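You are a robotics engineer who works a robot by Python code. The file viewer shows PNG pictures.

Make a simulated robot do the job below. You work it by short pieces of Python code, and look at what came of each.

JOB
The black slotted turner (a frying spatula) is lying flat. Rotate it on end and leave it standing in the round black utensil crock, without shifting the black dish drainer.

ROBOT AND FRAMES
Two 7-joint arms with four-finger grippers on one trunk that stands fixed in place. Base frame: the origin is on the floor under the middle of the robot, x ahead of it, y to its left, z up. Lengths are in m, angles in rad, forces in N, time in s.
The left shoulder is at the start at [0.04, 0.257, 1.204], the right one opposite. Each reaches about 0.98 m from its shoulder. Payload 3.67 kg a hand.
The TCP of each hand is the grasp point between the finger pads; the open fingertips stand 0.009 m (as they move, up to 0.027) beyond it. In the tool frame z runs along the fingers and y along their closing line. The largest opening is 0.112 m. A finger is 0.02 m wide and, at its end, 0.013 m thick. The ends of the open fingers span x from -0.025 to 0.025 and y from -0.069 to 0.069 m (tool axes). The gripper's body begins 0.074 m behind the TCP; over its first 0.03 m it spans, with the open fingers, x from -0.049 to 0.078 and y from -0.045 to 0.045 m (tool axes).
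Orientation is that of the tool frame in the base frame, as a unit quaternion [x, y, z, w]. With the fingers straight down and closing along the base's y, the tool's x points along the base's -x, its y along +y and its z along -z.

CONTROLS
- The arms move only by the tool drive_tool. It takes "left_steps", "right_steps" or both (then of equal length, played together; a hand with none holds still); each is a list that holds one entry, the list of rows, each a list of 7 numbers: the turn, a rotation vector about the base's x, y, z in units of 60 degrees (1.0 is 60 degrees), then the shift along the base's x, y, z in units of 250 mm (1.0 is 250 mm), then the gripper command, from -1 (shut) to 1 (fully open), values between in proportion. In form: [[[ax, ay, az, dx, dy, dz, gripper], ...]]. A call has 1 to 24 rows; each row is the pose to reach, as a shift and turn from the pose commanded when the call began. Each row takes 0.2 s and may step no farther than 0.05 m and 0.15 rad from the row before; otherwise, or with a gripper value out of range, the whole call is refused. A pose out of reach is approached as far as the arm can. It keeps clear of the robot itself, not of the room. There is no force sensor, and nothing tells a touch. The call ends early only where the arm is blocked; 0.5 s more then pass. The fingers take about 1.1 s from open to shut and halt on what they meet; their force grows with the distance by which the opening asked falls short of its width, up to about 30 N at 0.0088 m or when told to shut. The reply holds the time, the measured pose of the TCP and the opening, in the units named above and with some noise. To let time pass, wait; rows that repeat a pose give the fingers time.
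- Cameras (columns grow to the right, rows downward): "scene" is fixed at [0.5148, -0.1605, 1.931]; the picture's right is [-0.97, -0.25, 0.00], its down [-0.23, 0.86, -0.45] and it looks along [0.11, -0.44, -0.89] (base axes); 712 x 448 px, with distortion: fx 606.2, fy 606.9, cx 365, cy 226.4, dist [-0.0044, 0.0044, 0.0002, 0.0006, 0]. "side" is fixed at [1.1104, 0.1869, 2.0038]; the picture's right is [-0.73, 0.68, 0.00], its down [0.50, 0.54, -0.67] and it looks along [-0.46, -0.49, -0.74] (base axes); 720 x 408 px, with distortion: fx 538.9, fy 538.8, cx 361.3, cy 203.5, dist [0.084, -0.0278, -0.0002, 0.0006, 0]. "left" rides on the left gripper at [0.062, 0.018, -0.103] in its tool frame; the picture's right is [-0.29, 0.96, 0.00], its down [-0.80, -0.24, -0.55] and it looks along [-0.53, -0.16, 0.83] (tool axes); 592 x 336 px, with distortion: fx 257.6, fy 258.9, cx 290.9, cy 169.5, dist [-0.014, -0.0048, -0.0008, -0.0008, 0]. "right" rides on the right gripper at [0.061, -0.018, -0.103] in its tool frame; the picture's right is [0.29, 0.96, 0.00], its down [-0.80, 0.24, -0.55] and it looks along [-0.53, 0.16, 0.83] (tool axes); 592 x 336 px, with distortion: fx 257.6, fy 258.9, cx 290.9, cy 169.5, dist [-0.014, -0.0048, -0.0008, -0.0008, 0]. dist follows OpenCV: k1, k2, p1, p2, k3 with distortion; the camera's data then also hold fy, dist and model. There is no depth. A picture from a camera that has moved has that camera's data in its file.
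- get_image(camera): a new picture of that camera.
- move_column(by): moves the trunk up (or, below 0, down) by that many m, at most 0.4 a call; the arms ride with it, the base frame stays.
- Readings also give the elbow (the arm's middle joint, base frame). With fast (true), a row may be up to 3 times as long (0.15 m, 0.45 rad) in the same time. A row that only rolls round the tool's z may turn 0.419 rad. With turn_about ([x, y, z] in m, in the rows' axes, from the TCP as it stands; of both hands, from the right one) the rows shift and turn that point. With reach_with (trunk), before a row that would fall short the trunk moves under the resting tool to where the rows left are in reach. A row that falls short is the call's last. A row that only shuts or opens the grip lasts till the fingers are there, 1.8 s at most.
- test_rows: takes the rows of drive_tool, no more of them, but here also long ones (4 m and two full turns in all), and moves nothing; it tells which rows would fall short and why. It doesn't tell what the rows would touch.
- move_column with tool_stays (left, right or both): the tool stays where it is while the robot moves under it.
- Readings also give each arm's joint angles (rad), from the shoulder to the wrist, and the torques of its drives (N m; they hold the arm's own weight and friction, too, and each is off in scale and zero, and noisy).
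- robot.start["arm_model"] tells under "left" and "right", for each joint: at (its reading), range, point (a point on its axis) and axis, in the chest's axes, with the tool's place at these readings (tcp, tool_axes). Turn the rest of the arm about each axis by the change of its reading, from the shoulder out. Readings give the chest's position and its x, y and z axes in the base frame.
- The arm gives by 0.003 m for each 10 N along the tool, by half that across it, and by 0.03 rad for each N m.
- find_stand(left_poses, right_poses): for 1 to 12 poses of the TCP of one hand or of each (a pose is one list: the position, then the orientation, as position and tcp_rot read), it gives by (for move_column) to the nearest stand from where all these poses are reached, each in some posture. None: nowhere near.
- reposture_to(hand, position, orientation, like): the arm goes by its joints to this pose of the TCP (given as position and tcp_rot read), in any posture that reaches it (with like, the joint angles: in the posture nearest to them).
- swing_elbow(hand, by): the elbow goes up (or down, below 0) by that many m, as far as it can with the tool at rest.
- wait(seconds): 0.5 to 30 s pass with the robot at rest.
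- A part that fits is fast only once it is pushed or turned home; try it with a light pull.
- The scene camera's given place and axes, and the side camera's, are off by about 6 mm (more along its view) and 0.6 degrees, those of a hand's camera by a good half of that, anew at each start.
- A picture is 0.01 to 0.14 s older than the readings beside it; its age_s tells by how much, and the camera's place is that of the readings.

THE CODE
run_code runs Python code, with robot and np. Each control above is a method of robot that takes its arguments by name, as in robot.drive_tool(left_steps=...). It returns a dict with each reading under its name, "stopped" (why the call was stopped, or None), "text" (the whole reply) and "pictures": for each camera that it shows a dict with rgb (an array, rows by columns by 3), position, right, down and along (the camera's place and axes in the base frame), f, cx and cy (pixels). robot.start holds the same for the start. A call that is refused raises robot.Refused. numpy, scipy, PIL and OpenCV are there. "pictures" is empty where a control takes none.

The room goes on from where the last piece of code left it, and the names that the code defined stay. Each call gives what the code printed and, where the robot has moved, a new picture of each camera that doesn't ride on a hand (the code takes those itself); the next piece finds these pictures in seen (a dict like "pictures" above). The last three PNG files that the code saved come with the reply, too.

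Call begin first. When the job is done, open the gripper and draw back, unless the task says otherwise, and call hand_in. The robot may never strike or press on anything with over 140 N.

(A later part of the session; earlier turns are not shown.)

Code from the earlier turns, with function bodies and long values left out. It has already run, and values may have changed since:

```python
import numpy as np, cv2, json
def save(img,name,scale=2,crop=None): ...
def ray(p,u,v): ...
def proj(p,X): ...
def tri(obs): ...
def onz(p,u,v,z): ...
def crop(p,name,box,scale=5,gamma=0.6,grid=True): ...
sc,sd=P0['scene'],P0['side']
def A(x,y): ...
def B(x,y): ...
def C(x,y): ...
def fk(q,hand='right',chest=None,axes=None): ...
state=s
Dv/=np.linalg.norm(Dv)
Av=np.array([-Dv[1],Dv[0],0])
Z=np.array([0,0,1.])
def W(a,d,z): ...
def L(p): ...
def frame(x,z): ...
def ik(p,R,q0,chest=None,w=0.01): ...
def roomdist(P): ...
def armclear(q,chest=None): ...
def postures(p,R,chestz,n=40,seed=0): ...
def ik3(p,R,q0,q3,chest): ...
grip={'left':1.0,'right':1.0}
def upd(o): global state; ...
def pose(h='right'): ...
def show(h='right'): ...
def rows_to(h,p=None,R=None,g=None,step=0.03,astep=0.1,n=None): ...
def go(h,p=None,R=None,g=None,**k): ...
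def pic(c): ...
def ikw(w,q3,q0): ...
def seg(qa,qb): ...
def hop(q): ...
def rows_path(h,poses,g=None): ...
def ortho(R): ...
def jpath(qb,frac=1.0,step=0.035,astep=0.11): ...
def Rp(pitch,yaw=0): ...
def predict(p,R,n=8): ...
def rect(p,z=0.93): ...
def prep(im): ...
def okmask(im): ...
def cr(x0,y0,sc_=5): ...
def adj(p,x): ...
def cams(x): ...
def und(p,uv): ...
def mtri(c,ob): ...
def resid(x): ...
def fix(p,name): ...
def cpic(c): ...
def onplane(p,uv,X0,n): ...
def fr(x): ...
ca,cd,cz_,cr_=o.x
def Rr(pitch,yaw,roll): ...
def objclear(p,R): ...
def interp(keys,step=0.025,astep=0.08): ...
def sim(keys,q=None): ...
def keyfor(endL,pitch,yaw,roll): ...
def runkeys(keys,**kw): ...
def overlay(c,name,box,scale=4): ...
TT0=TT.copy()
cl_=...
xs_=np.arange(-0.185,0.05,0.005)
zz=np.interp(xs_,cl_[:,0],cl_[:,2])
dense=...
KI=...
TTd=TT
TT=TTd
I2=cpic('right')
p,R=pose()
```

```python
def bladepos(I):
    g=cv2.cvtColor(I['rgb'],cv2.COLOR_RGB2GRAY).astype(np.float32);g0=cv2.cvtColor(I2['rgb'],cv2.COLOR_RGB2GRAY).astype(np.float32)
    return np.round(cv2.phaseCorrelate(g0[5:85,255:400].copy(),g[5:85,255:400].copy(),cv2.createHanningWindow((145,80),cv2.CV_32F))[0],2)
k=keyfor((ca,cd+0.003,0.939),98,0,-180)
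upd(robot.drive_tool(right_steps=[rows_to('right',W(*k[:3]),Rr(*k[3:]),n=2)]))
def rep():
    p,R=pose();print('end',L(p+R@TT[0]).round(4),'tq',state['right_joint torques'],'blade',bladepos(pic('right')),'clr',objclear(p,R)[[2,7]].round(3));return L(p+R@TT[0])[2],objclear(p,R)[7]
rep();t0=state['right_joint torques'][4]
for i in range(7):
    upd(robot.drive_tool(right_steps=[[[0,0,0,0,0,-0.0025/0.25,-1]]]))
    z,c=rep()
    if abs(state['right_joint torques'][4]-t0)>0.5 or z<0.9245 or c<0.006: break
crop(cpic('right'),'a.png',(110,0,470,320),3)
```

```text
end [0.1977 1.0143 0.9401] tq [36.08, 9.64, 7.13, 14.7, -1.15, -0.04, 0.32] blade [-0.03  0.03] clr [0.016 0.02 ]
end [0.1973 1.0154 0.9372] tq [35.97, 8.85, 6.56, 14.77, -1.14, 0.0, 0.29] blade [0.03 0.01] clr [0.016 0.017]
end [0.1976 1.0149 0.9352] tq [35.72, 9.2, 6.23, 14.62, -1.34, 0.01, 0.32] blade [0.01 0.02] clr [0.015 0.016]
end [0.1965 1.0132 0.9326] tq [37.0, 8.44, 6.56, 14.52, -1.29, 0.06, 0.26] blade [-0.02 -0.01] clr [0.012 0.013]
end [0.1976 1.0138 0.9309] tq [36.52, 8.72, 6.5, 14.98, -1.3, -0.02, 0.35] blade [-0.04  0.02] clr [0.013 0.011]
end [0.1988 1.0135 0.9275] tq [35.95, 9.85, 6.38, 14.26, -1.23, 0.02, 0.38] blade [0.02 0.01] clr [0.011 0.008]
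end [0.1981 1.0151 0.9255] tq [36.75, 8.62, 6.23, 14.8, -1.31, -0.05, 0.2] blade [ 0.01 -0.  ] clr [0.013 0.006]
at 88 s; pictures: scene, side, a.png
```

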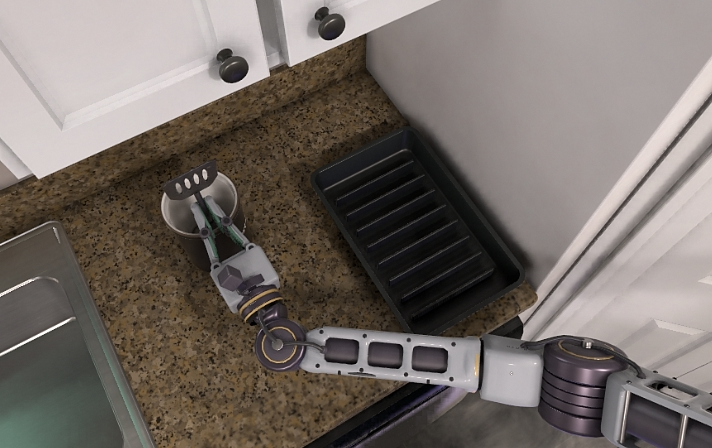

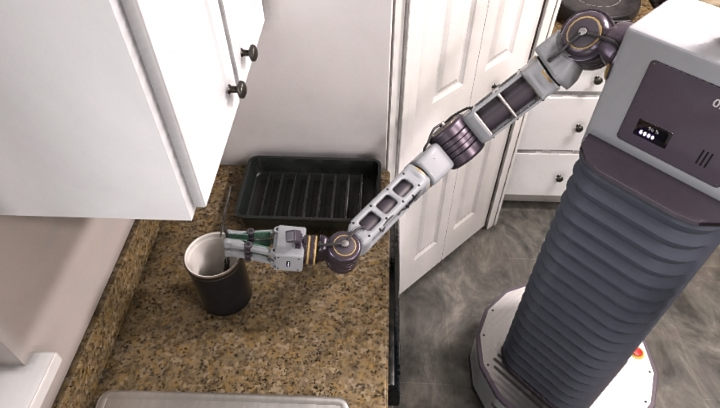

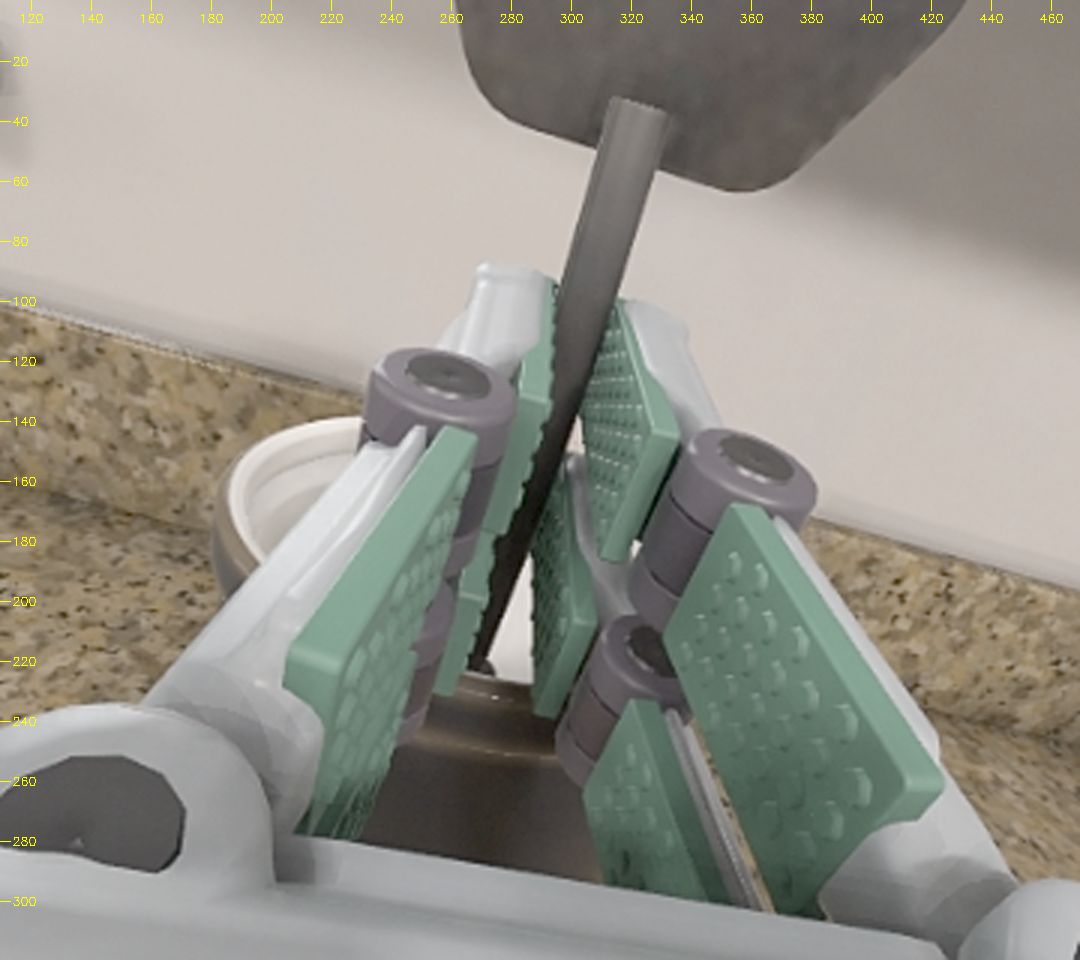

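```python
upd(robot.drive_tool(right_steps=[[[0,0,0,0,0,-0.002/0.25,-1]]]));rep()
rows=[[0,0,0,0,0,0,g] for g in(-0.78,-0.78,-0.78,-0.7,-0.7)]
upd(robot.drive_tool(right_steps=[rows]));grip['right']=-0.7
upd(robot.wait(seconds=1.0));show()
crop(cpic('right'),'a.png',(110,0,470,320),3)
crop(cpic('side'),'b.png',(160,150,340,330),6)
```

```text
end [0.1982 1.0144 0.9243] tq [35.95, 8.38, 5.96, 13.75, -1.39, -0.06, 0.38] blade [-0.03  0.01] clr [0.011 0.005]
right stop None p [ 0.8309 -0.5061  1.1053] L [0.1981 0.9525 1.1053] open 0.0167 
  q [ 0.7   0.43 -0.53  0.95 -1.17 -0.9  -1.35] elbowL [-0.096  0.464  1.138] chest z 1.3691 
  x [ 0.004 -0.138  0.99 ] z [0.005 0.99  0.138] clear [0.169, 0.293, 0.144]
at 91 s; pictures: scene, side, a.png, b.png
```

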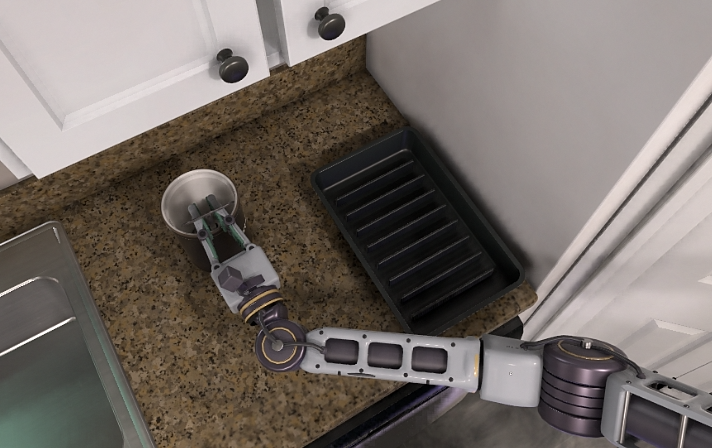

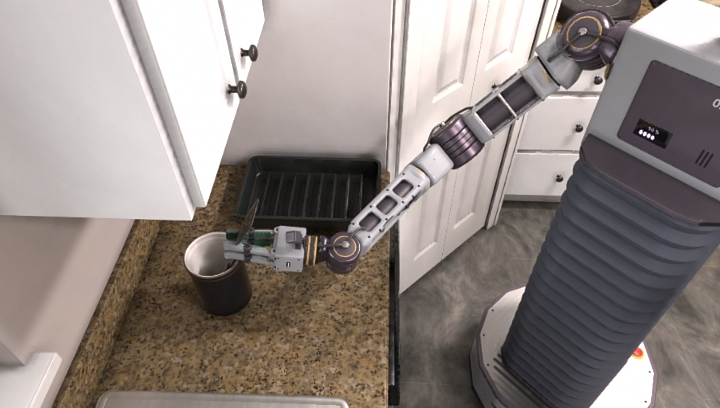

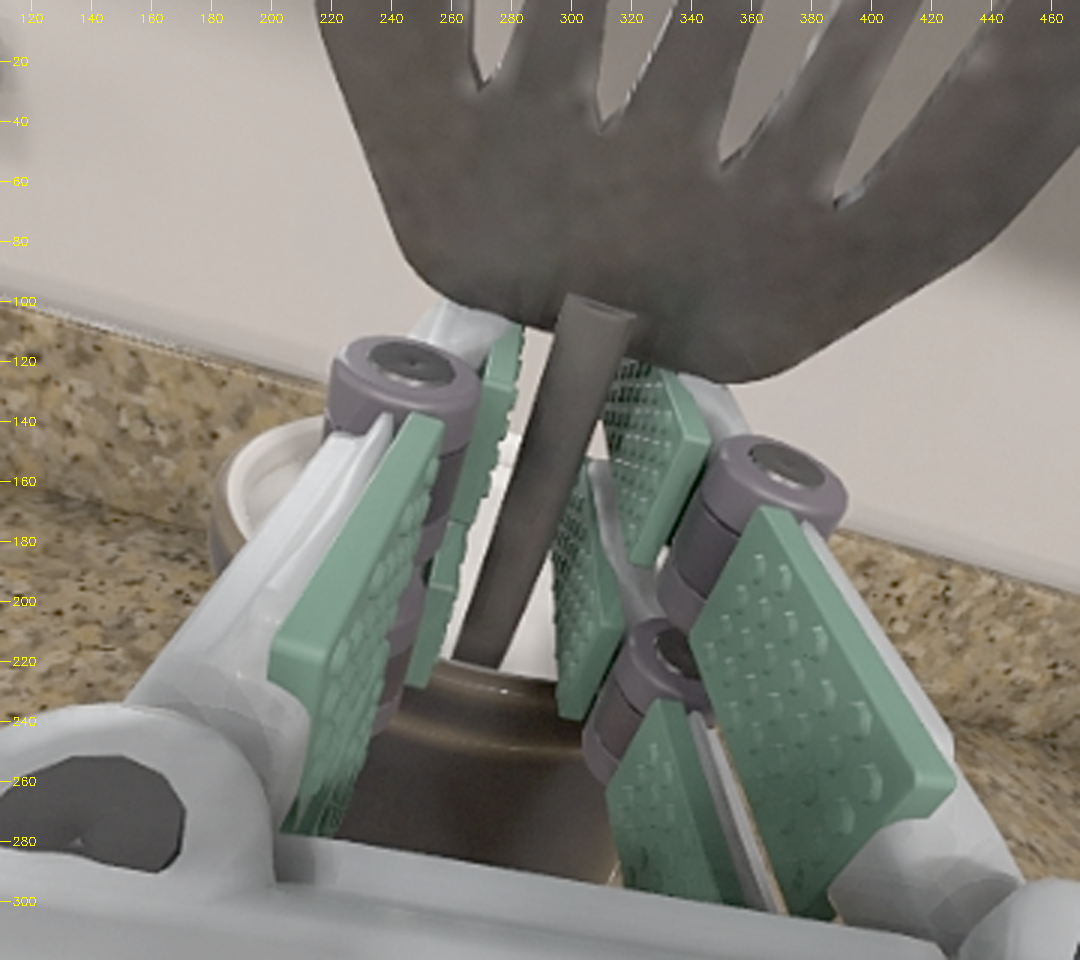

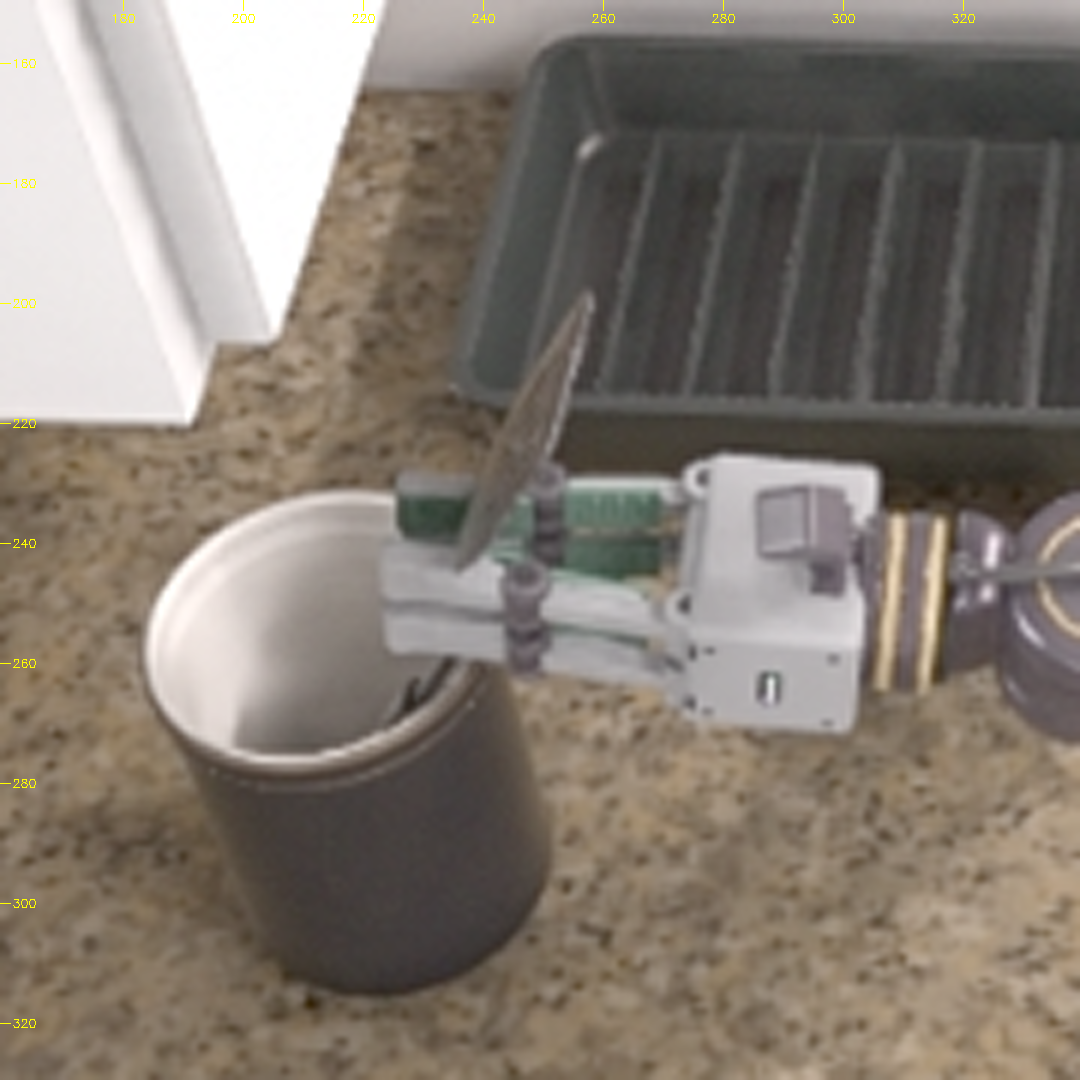

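```python
rows=[[0,0,0,0,0,0,g] for g in(-0.5,-0.2,0.2,0.6,1.0)]
upd(robot.drive_tool(right_steps=[rows]));grip['right']=1.0;show()
crop(cpic('right'),'a.png',(0,0,592,336),2,grid=False)
p,R=pose()
go('right',p-0.06*Dv+0.002*Z,R,step=0.012)
p,R=pose()
predict(W(0.21,0.79,1.15),Rr(85,0,-180))
go('right',W(0.21,0.79,1.15),Rr(85,0,-180),step=0.02)
E1=cpic('right');crop(E1,'b.png',(0,0,592,336),2,grid=False)
```

```text
right stop None p [ 0.8306 -0.5056  1.1054] L [0.1983 0.952  1.1054] open 0.1119 
  q [ 0.69  0.43 -0.52  0.96 -1.17 -0.9  -1.36] elbowL [-0.099  0.464  1.14 ] chest z 1.3691 
  x [ 0.005 -0.134  0.991] z [0.004 0.991 0.134] clear [0.168, 0.294, 0.144]
right stop None p [ 0.7859 -0.4649  1.1077] L [0.1975 0.8915 1.1077] open 0.1119 
  q [ 0.54  0.46 -0.5   1.23 -1.11 -1.01 -1.48] elbowL [-0.137  0.442  1.109] chest z 1.3691 
  x [ 0.004 -0.135  0.991] z [0.    0.991 0.135] clear [0.159, 0.31, 0.146]
pred [ 0.41  0.43 -0.43  1.66 -0.81 -1.24 -1.9 ] 0.0 [0.161 0.309 0.154] [-0.15  0.41  1.08]
every row is in reach
right stop None p [ 0.722  -0.3882  1.1496] L [0.2098 0.7924 1.1496] open 0.1119 
  q [ 0.41  0.43 -0.42  1.67 -0.81 -1.24 -1.91] elbowL [-0.152  0.408  1.083] chest z 1.3688 
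  x [0.001 0.086 0.996] z [ 0.002  0.996 -0.086] clear [0.17, 0.315, 0.223]
at 97 s; pictures: scene, side, a.png, b.png
```

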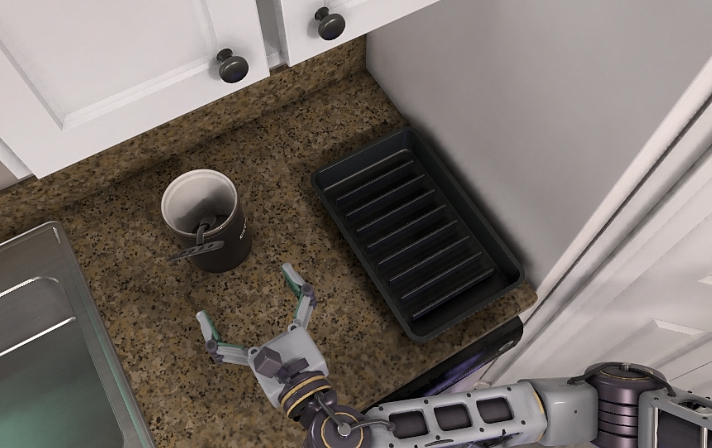

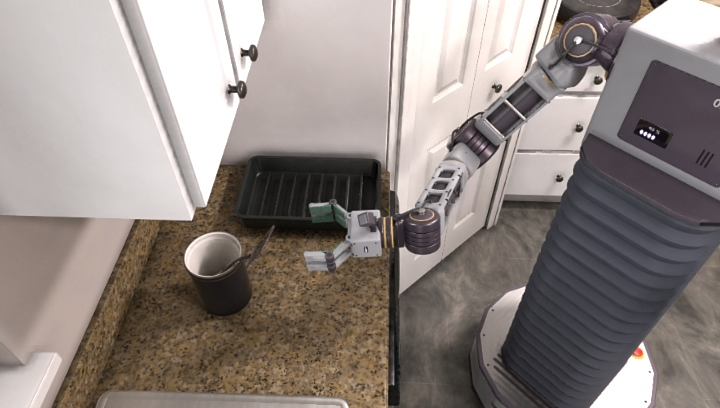

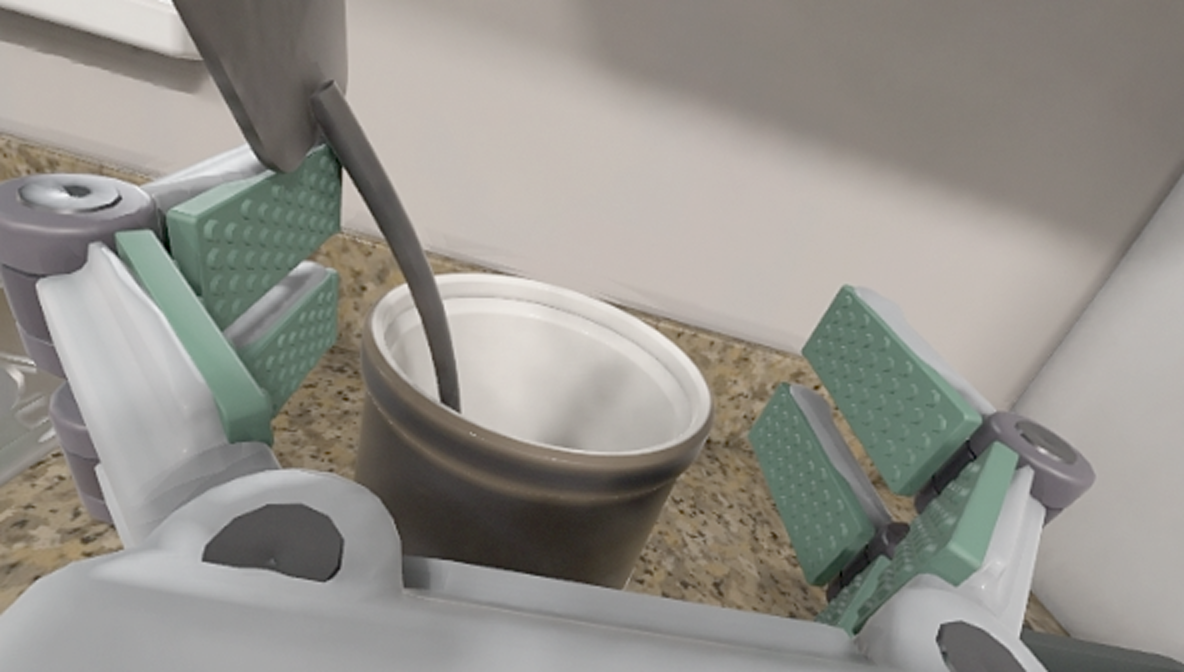

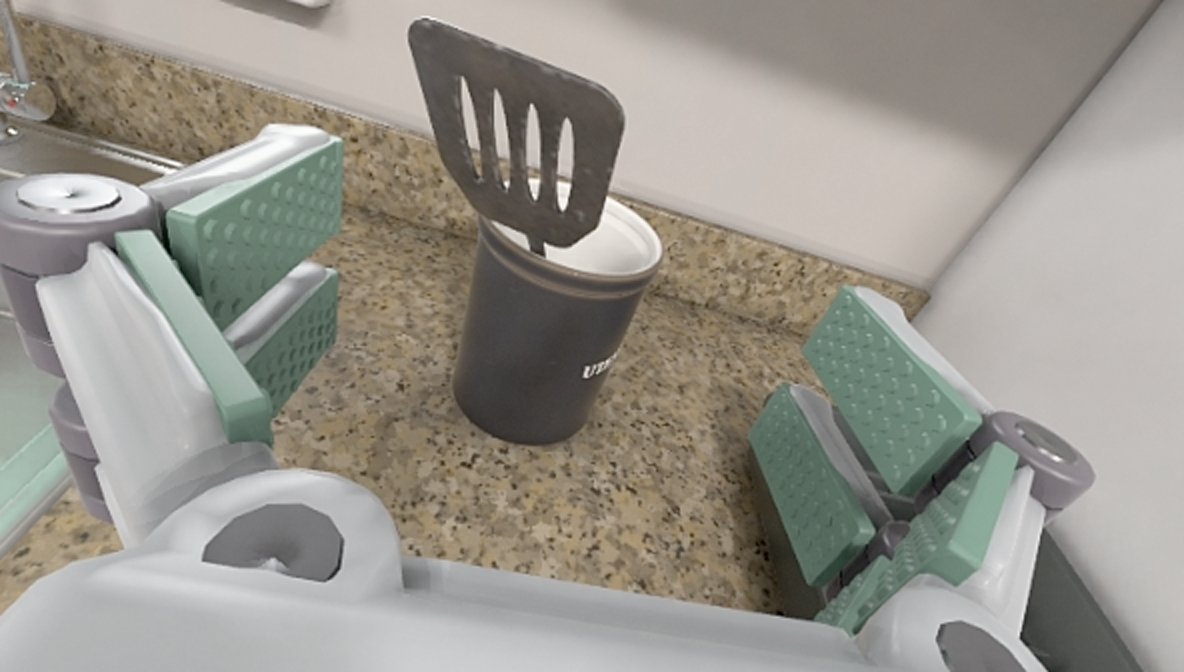

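```python
upd(robot.wait(seconds=5))
E2=cpic('right');S1=cpic('scene');D1=cpic('side')
upd(robot.wait(seconds=5))
E3=cpic('right')
print('diffs',[np.abs(a['rgb'][5:135,200:320].astype(float)-b['rgb'][5:135,200:320]).mean().round(2) for a,b in((E1,E2),(E2,E3))])
crop(E3,'a.png',(190,0,350,230),5)
crop(S1,'b.png',(140,150,280,290),7)
crop(D1,'c.png',(170,200,310,330),7)
```

```text
diffs [np.float64(5.66), np.float64(5.84)]
at 107 s; pictures: scene, side, a.png, b.png, c.png
```

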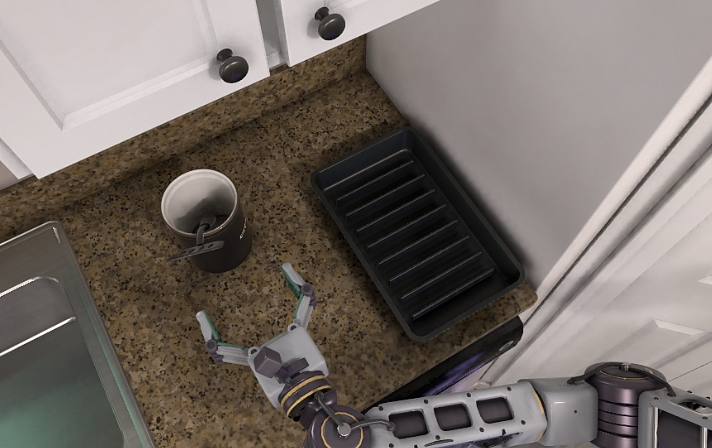

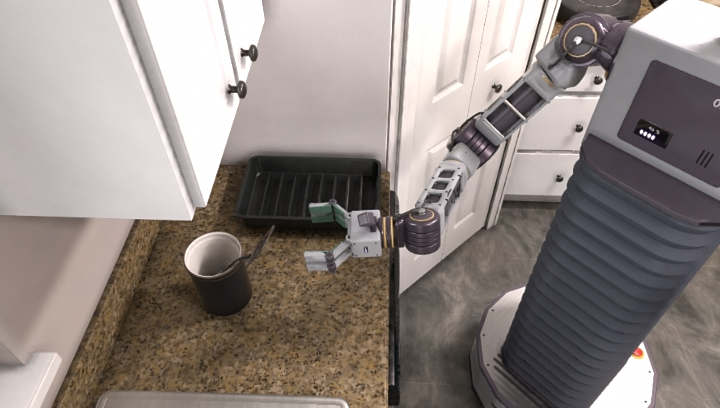

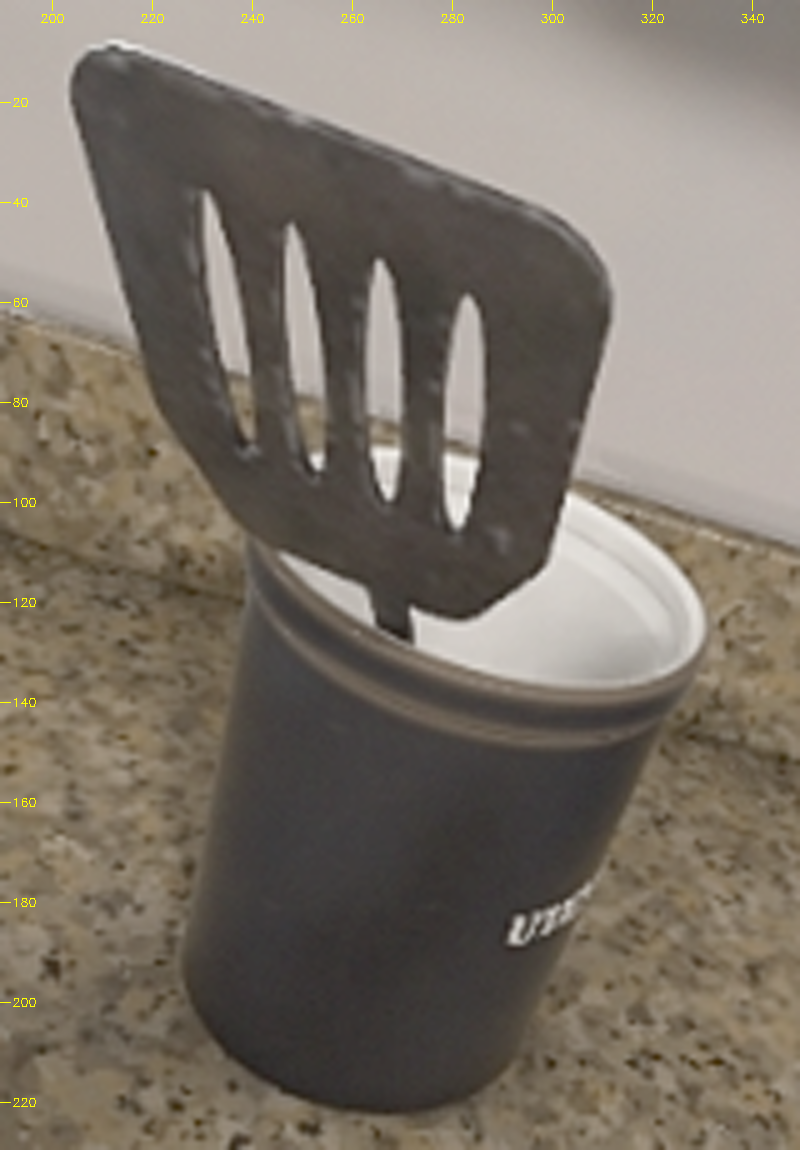

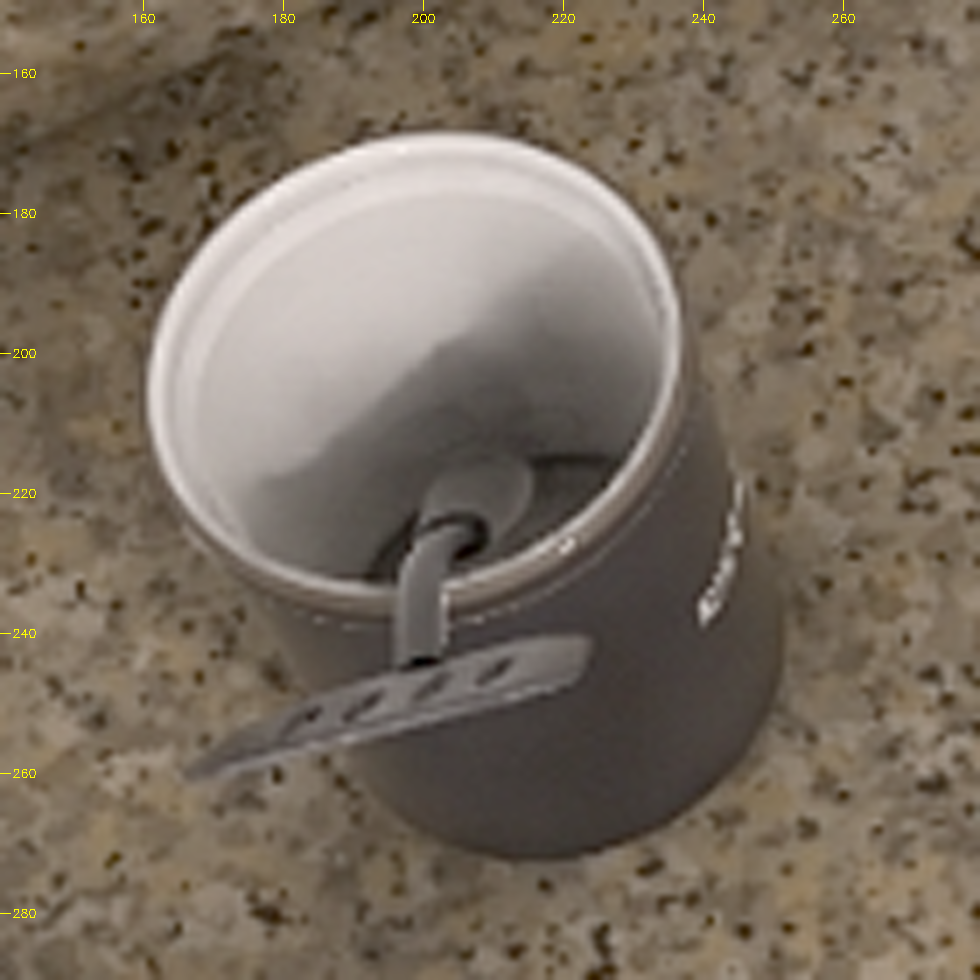

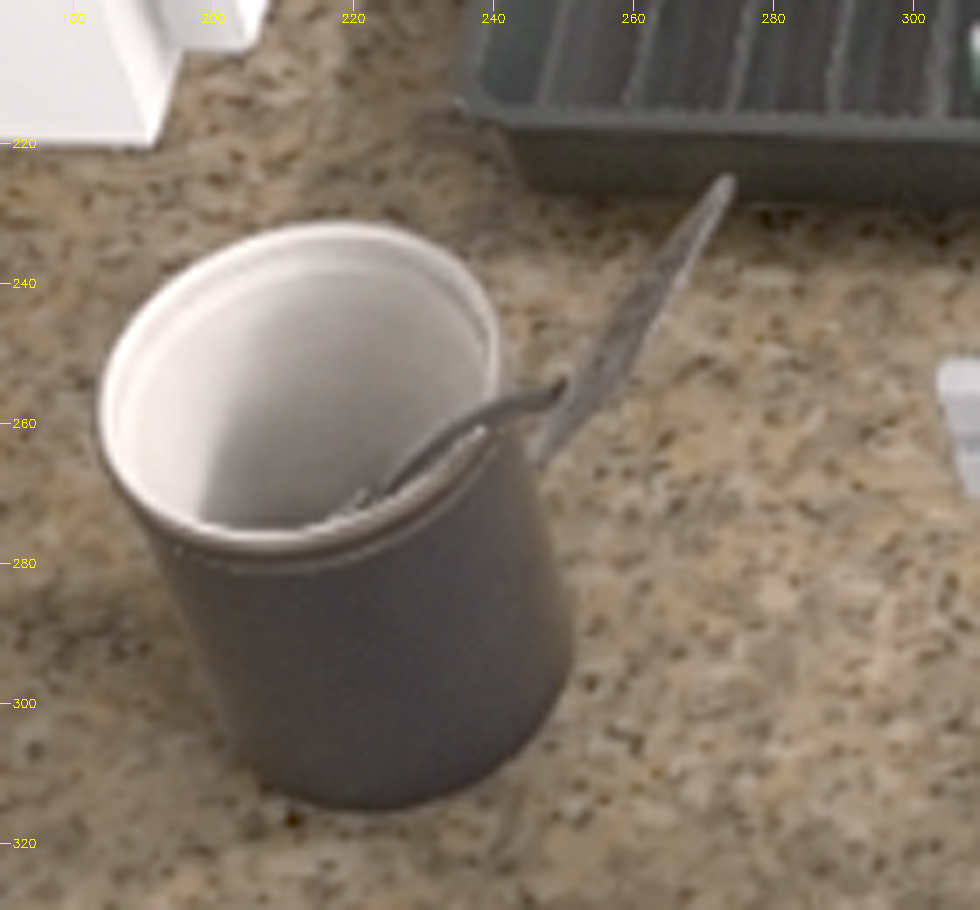

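```python
def pcorr(a,b,box):
    f=lambda I:cv2.cvtColor(I['rgb'],cv2.COLOR_RGB2GRAY).astype(np.float32)[box[1]:box[3],box[0]:box[2]].copy()
    return np.round(cv2.phaseCorrelate(f(a),f(b),cv2.createHanningWindow((box[2]-box[0],box[3]-box[1]),cv2.CV_32F))[0],2)
print('blade px shift',pcorr(E1,E2,(196,0,324,112)),pcorr(E2,E3,(196,0,324,112)))
print('drainer',pcorr(sc,S1,(304,120,528,344)),'crock',pcorr(sc,S1,(156,160,252,216)))
e=cr(190,0,5);s_=cr(140,150,7);d_=cr(170,200,7)
tip,r_=tri([(E3,*e(345,133)),(S1,*s_(388,735))]);print('tip',L(tip).round(4),r_)
nk,r_=tri([(E3,*e(386,580)),(S1,*s_(423,660)),(D1,*d_(565,388))]);print('neck',L(nk).round(4),r_)
he,r_=tri([(S1,*s_(455,535)),(D1,*d_(365,505))]);print('hend',L(he).round(4),r_)
end=onz(S1,*s_(485,475),0.922);print('end',L(end).round(4),np.linalg.norm(tip-end))
for a,b in((end,tip),(he,tip)): print('lean',np.degrees(np.arccos((b-a)[2]/np.linalg.norm(b-a))).round(1))
```

```text
blade px shift [0.1  0.03] [0.02 0.03]
drainer [0.52 0.55] crock [ 0.03 -0.05]
tip [0.2416 0.8726 1.1845] [0.0003, 0.0003]
neck [0.2248 0.9238 1.104 ] [0.0032, 0.0046, 0.0021]
hend [0.207  0.9997 1.0196] [0.0016, 0.0016]
end [0.1903 1.0652 0.922 ] 0.3296425801935086
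lean 37.2
lean 38.6
at 107 s; pictures: none, as the robot has not moved
```

```python
print('drainer',pcorr(sc,S1,(296,112,536,352)))
print('first settle corner',[L(onplane(D1,(257.8,198.2),W(a,0,0),Av)).round(3) for a in(0.16,0.166,0.172)])
print('first settle shoulder',[L(onplane(D1,(235.7,244.2),W(a,0,0),Av)).round(3) for a in(0.23,0.238)])
# blade pose: slots from hand cam and scene
sl=[]
for h_,s2 in (((222,320),(303,715)),((303,350),(362,705)),((383,380),(430,686)),((463,412),(495,670))):
    X,r_=tri([(E3,*e(*h_)),(S1,*s_(*s2))]);sl.append(X);print(L(X).round(4),r_)
wdir=sl[0]-sl[3];wdir/=np.linalg.norm(wdir);bc=np.mean(sl,0);ldir=tip-bc;ldir-=wdir*(ldir@wdir);print('tip dist',np.linalg.norm(ldir));ldir/=np.linalg.norm(ldir)
print('w',L(wdir).round(3),'l',L(ldir).round(3),'c',L(bc).round(4))
nb=np.cross(wdir,ldir)
for uv in [(72,90),(110,240),(158,405),(250,535),(612,310),(585,430),(548,565),(470,620),(115,45),(540,208),(386,592)]:
    X=onplane(E3,e(*uv),bc,nb);print(uv,np.round([(X-bc)@wdir,(X-bc)@ldir],4))
```

```text
drainer [0.04 0.11]
first settle corner [array([0.16 , 0.901, 1.21 ]), array([0.166, 0.899, 1.217]), array([0.172, 0.897, 1.223])]
first settle shoulder [array([0.23 , 0.944, 1.15 ]), array([0.238, 0.941, 1.16 ])]
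[0.2559 0.9049 1.1472] [0.0018, 0.0018]
[0.2438 0.9007 1.1477] [0.0005, 0.0005]
[0.2306 0.897  1.1482] [0.0006, 0.0006]
[0.2179 0.8931 1.1484] [0.0003, 0.0003]
tip dist 0.04512480568357184
w [ 0.954  0.297 -0.03 ] l [ 0.198 -0.553  0.809] c [0.2371 0.8989 1.1479]
(72, 90) [0.0367 0.0357]
(110, 240) [0.0392 0.0082]
(158, 405) [ 0.0416 -0.0327]
(250, 535) [ 0.0293 -0.0683]
(612, 310) [-0.0408  0.0326]
(585, 430) [-0.0394  0.0069]
(548, 565) [-0.036  -0.0338]
(470, 620) [-0.0208 -0.066 ]
(115, 45) [0.0273 0.0457]
(540, 208) [-0.0301  0.0447]
(386, 592) [-0.0019 -0.0688]
at 107 s; pictures: none, as the robot has not moved
```

```python
yaw2=-np.degrees(np.arctan2(L(wdir)[1],L(wdir)[0]));print(yaw2)
R2=Rr(108,yaw2,-180);p2=bc+0.002*R2[:,2];pre=p2-0.075*R2[:,2]
p,R=pose()
predict(pre,R2)
go('right',pre,R2,step=0.02,astep=0.06)
go('right',pre,R2,n=1)
E4=cpic('right');crop(E4,'a.png',(130,0,470,280),4)
e4=cr(130,0,4)
print([((proj(E4,X)[0]-[130,0]+.5)*4).round() for X in sl+[tip]])
```

```text
-17.310452181042507
pred [ 0.77  0.19 -0.64  0.82 -1.35 -1.42 -1.38] 0.0 [0.178 0.317 0.122] [-0.01  0.43  1.14]
every row is in reach
right stop None p [ 0.7837 -0.3795  1.1249] L [0.2583 0.8316 1.1249] open 0.1119 
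  q [ 0.74  0.2  -0.63  0.87 -1.36 -1.42 -1.4 ] elbowL [-0.021  0.428  1.132] chest z 1.3684 
  x [ 0.09  -0.296  0.951] z [-0.282  0.908  0.309] clear [0.252, 0.333, 0.125]
right stop None p [ 0.785  -0.3796  1.1238] L [0.2591 0.8326 1.1238] open 0.1119 
  q [ 0.75  0.19 -0.63  0.86 -1.36 -1.43 -1.4 ] elbowL [-0.019  0.424  1.133] chest z 1.3684 
  x [ 0.094 -0.295  0.951] z [-0.288  0.906  0.309] clear [0.253, 0.333, 0.124]
[array([530., 401.]), array([603., 419.]), array([679., 438.]), array([751., 457.]), array([752., 187.])]
at 110 s; pictures: scene, side, a.png
```

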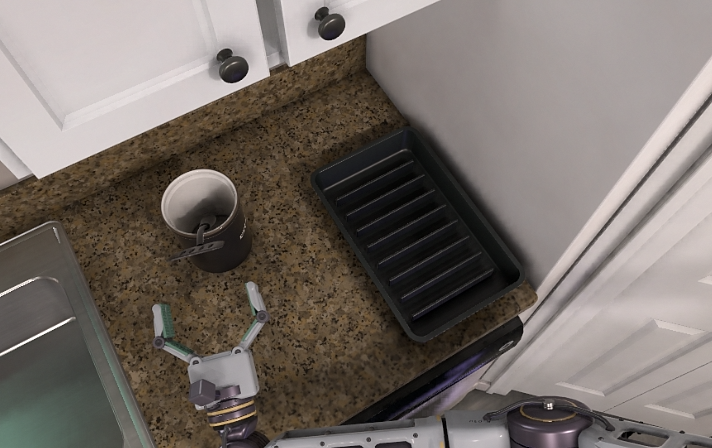

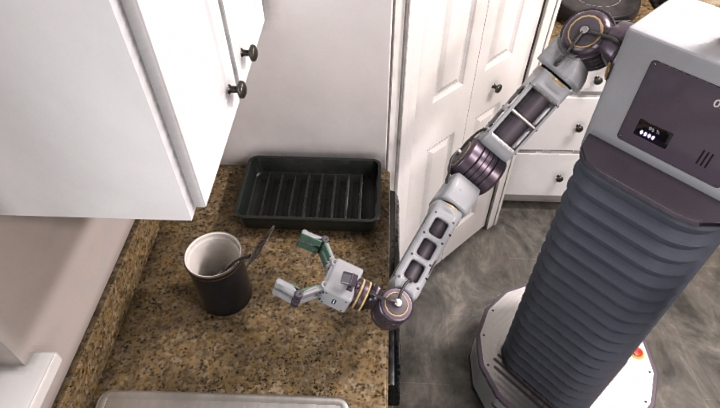

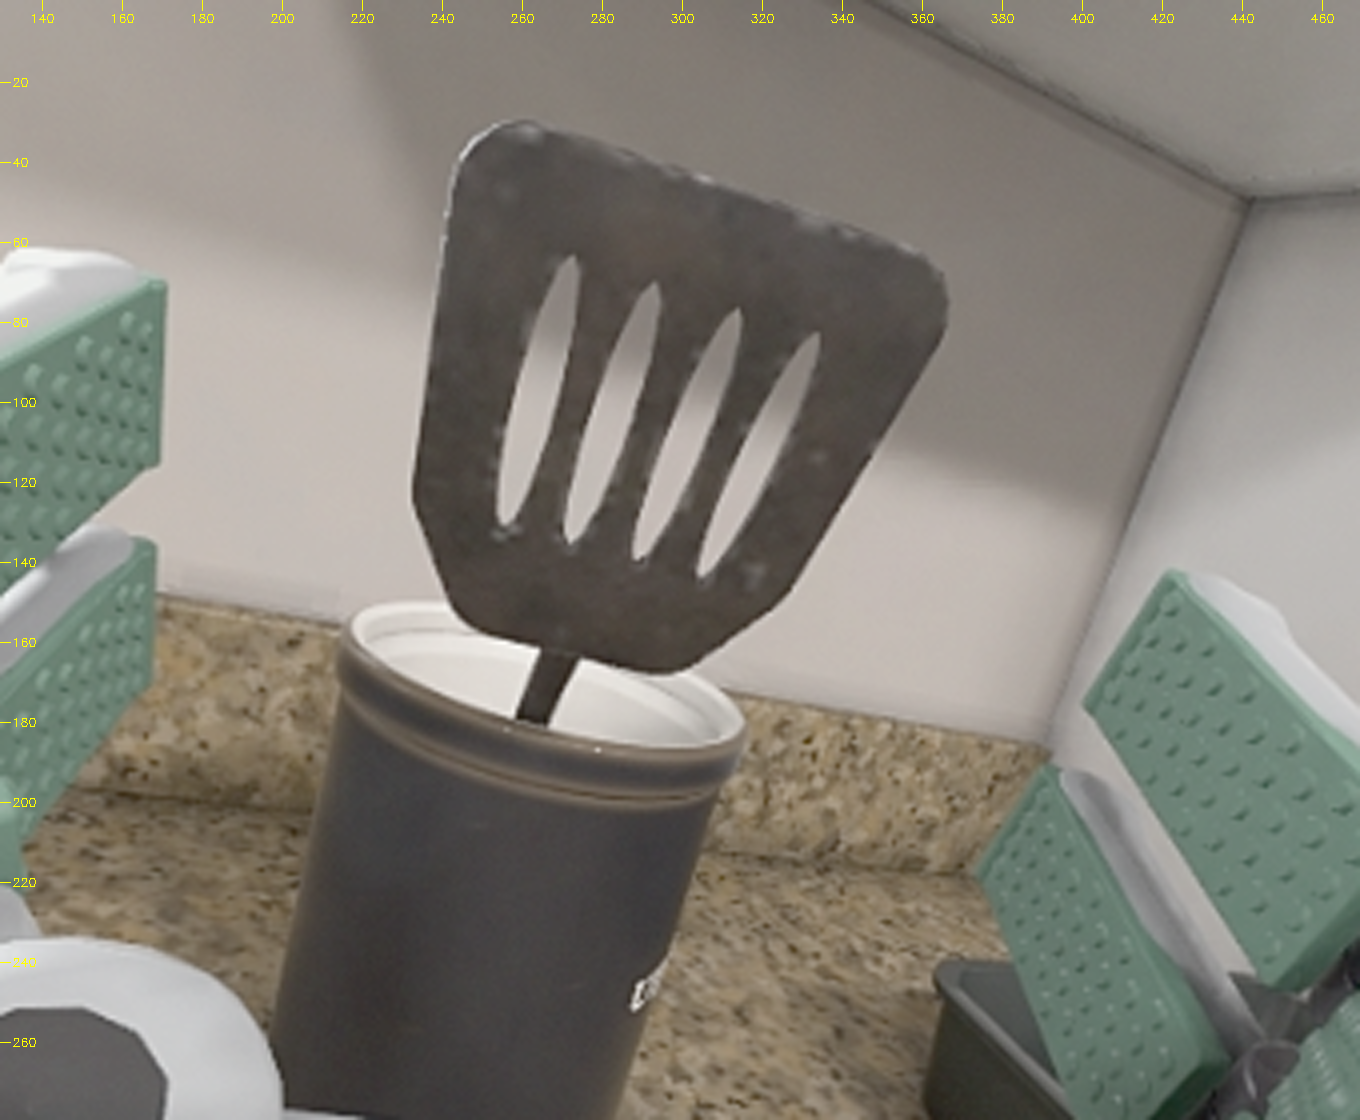

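```python
top=[tri([(E3,*e(*a)),(E4,*e4(*b))]) for a,b in zip([(204,188),(291,223),(379,258),(467,294)],[(572,255),(656,282),(739,308),(819,332)])]
bot=[tri([(E3,*e(*a)),(E4,*e4(*b))]) for a,b in zip([(247,450),(317,475),(388,503),(457,532)],[(505,528),(572,546),(638,562),(703,579)])]
for X,r_ in top+bot: print(L(X).round(4),r_)
tp=np.array([x[0] for x in top]);bt=np.array([x[0] for x in bot])
bc2=(tp.mean(0)+bt.mean(0))/2;w2=(tp[0]-tp[3]+bt[0]-bt[3]);w2/=np.linalg.norm(w2);l2=tp.mean(0)-bt.mean(0);print('slot len',np.linalg.norm(l2));l2/=np.linalg.norm(l2)
print(L(bc2).round(4),L(w2).round(3),L(l2).round(3))
nb2=np.cross(w2,l2)
for uv in [(452,175),(413,490),(455,610),(945,325),(790,595),(685,670),(720,183),(560,653)]:
    X=onplane(E4,e4(*uv),bc2,nb2);print(uv,np.round([(X-bc2)@w2,(X-bc2)@l2],4))
print('neck at rim',L(onz(E4,*e4(532,722),1.075)).round(4))
```

```text
[0.2601 0.8874 1.1696] [0.0, 0.0]
[0.2475 0.8838 1.1696] [0.0, 0.0]
[0.2349 0.8798 1.1697] [0.0002, 0.0002]
[0.2225 0.8756 1.1699] [0.0002, 0.0002]
[0.2517 0.9145 1.1234] [0.0002, 0.0002]
[0.2388 0.9125 1.1233] [0.0, 0.0]
[0.2259 0.9097 1.1233] [0.0001, 0.0001]
[0.2132 0.906  1.1233] [0.0001, 0.0001]
slot len 0.05545233023868602
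[0.2368 0.8962 1.1465] [ 0.966  0.258 -0.003] [ 0.16  -0.524  0.837]
(452, 175) [0.0392 0.0343]
(413, 490) [ 0.0369 -0.0236]
(455, 610) [ 0.0246 -0.0519]
(945, 325) [-0.0374  0.0344]
(790, 595) [-0.0377 -0.0266]
(685, 670) [-0.0254 -0.0543]
(720, 183) [0.003  0.0444]
(560, 653) [ 0.0013 -0.0576]
neck at rim [0.2241 0.9472 1.075 ]
at 110 s; pictures: none, as the robot has not moved
```

```python
yaw2=-15.5
R2=Rr(107,yaw2,-180);p2=bc2+0.004*l2+0.001*R2[:,2]
go('right',p2-0.04*R2[:,2],R2,step=0.012)
go('right',p2,R2,step=0.01)
go('right',p2,R2,n=1)
crop(cpic('right'),'a.png',(0,0,592,336),2,grid=False)
rows=[[0,0,0,0,0,0,g] for g in(0.8,0.6,0.5,0.42,0.35,0.28,0.2,0.12,0.12)]
upd(robot.drive_tool(right_steps=[rows]));grip['right']=0.12;show()
Pg2=pose();E5=cpic('right');crop(E5,'b.png',(0,0,592,336),2,grid=False)
crop(cpic('side'),'c.png',(170,180,340,330),6)
```

```text
right stop None p [ 0.7952 -0.407   1.1403] L [0.2461 0.8587 1.1403] open 0.1119 
  q [ 0.75  0.25 -0.61  0.91 -1.33 -1.35 -1.42] elbowL [-0.033  0.437  1.137] chest z 1.3689 
  x [ 0.077 -0.284  0.956] z [-0.255  0.921  0.294] clear [0.234, 0.306, 0.144]
right stop None p [ 0.815  -0.4374  1.1508] L [0.2374 0.894  1.1508] open 0.1119 
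  q [ 0.82  0.25 -0.6   0.8  -1.32 -1.29 -1.37] elbowL [-0.026  0.449  1.153] chest z 1.3689 
  x [ 0.077 -0.285  0.955] z [-0.256  0.921  0.296] clear [0.231, 0.281, 0.154]
right stop None p [ 0.8148 -0.4386  1.1489] L [0.2364 0.8946 1.1489] open 0.1119 
  q [ 0.82  0.25 -0.6   0.8  -1.32 -1.29 -1.37] elbowL [-0.026  0.449  1.153] chest z 1.3689 
  x [ 0.073 -0.276  0.958] z [-0.255  0.924  0.286] clear [0.232, 0.281, 0.155]
right stop None p [ 0.8151 -0.439   1.149 ] L [0.2363 0.8951 1.149 ] open 0.0759 
  q [ 0.82  0.25 -0.6   0.8  -1.32 -1.29 -1.38] elbowL [-0.026  0.449  1.153] chest z 1.3689 
  x [ 0.082 -0.275  0.958] z [-0.254  0.924  0.287] clear [0.231, 0.281, 0.155]
at 117 s; pictures: scene, side, a.png, b.png, c.png
```

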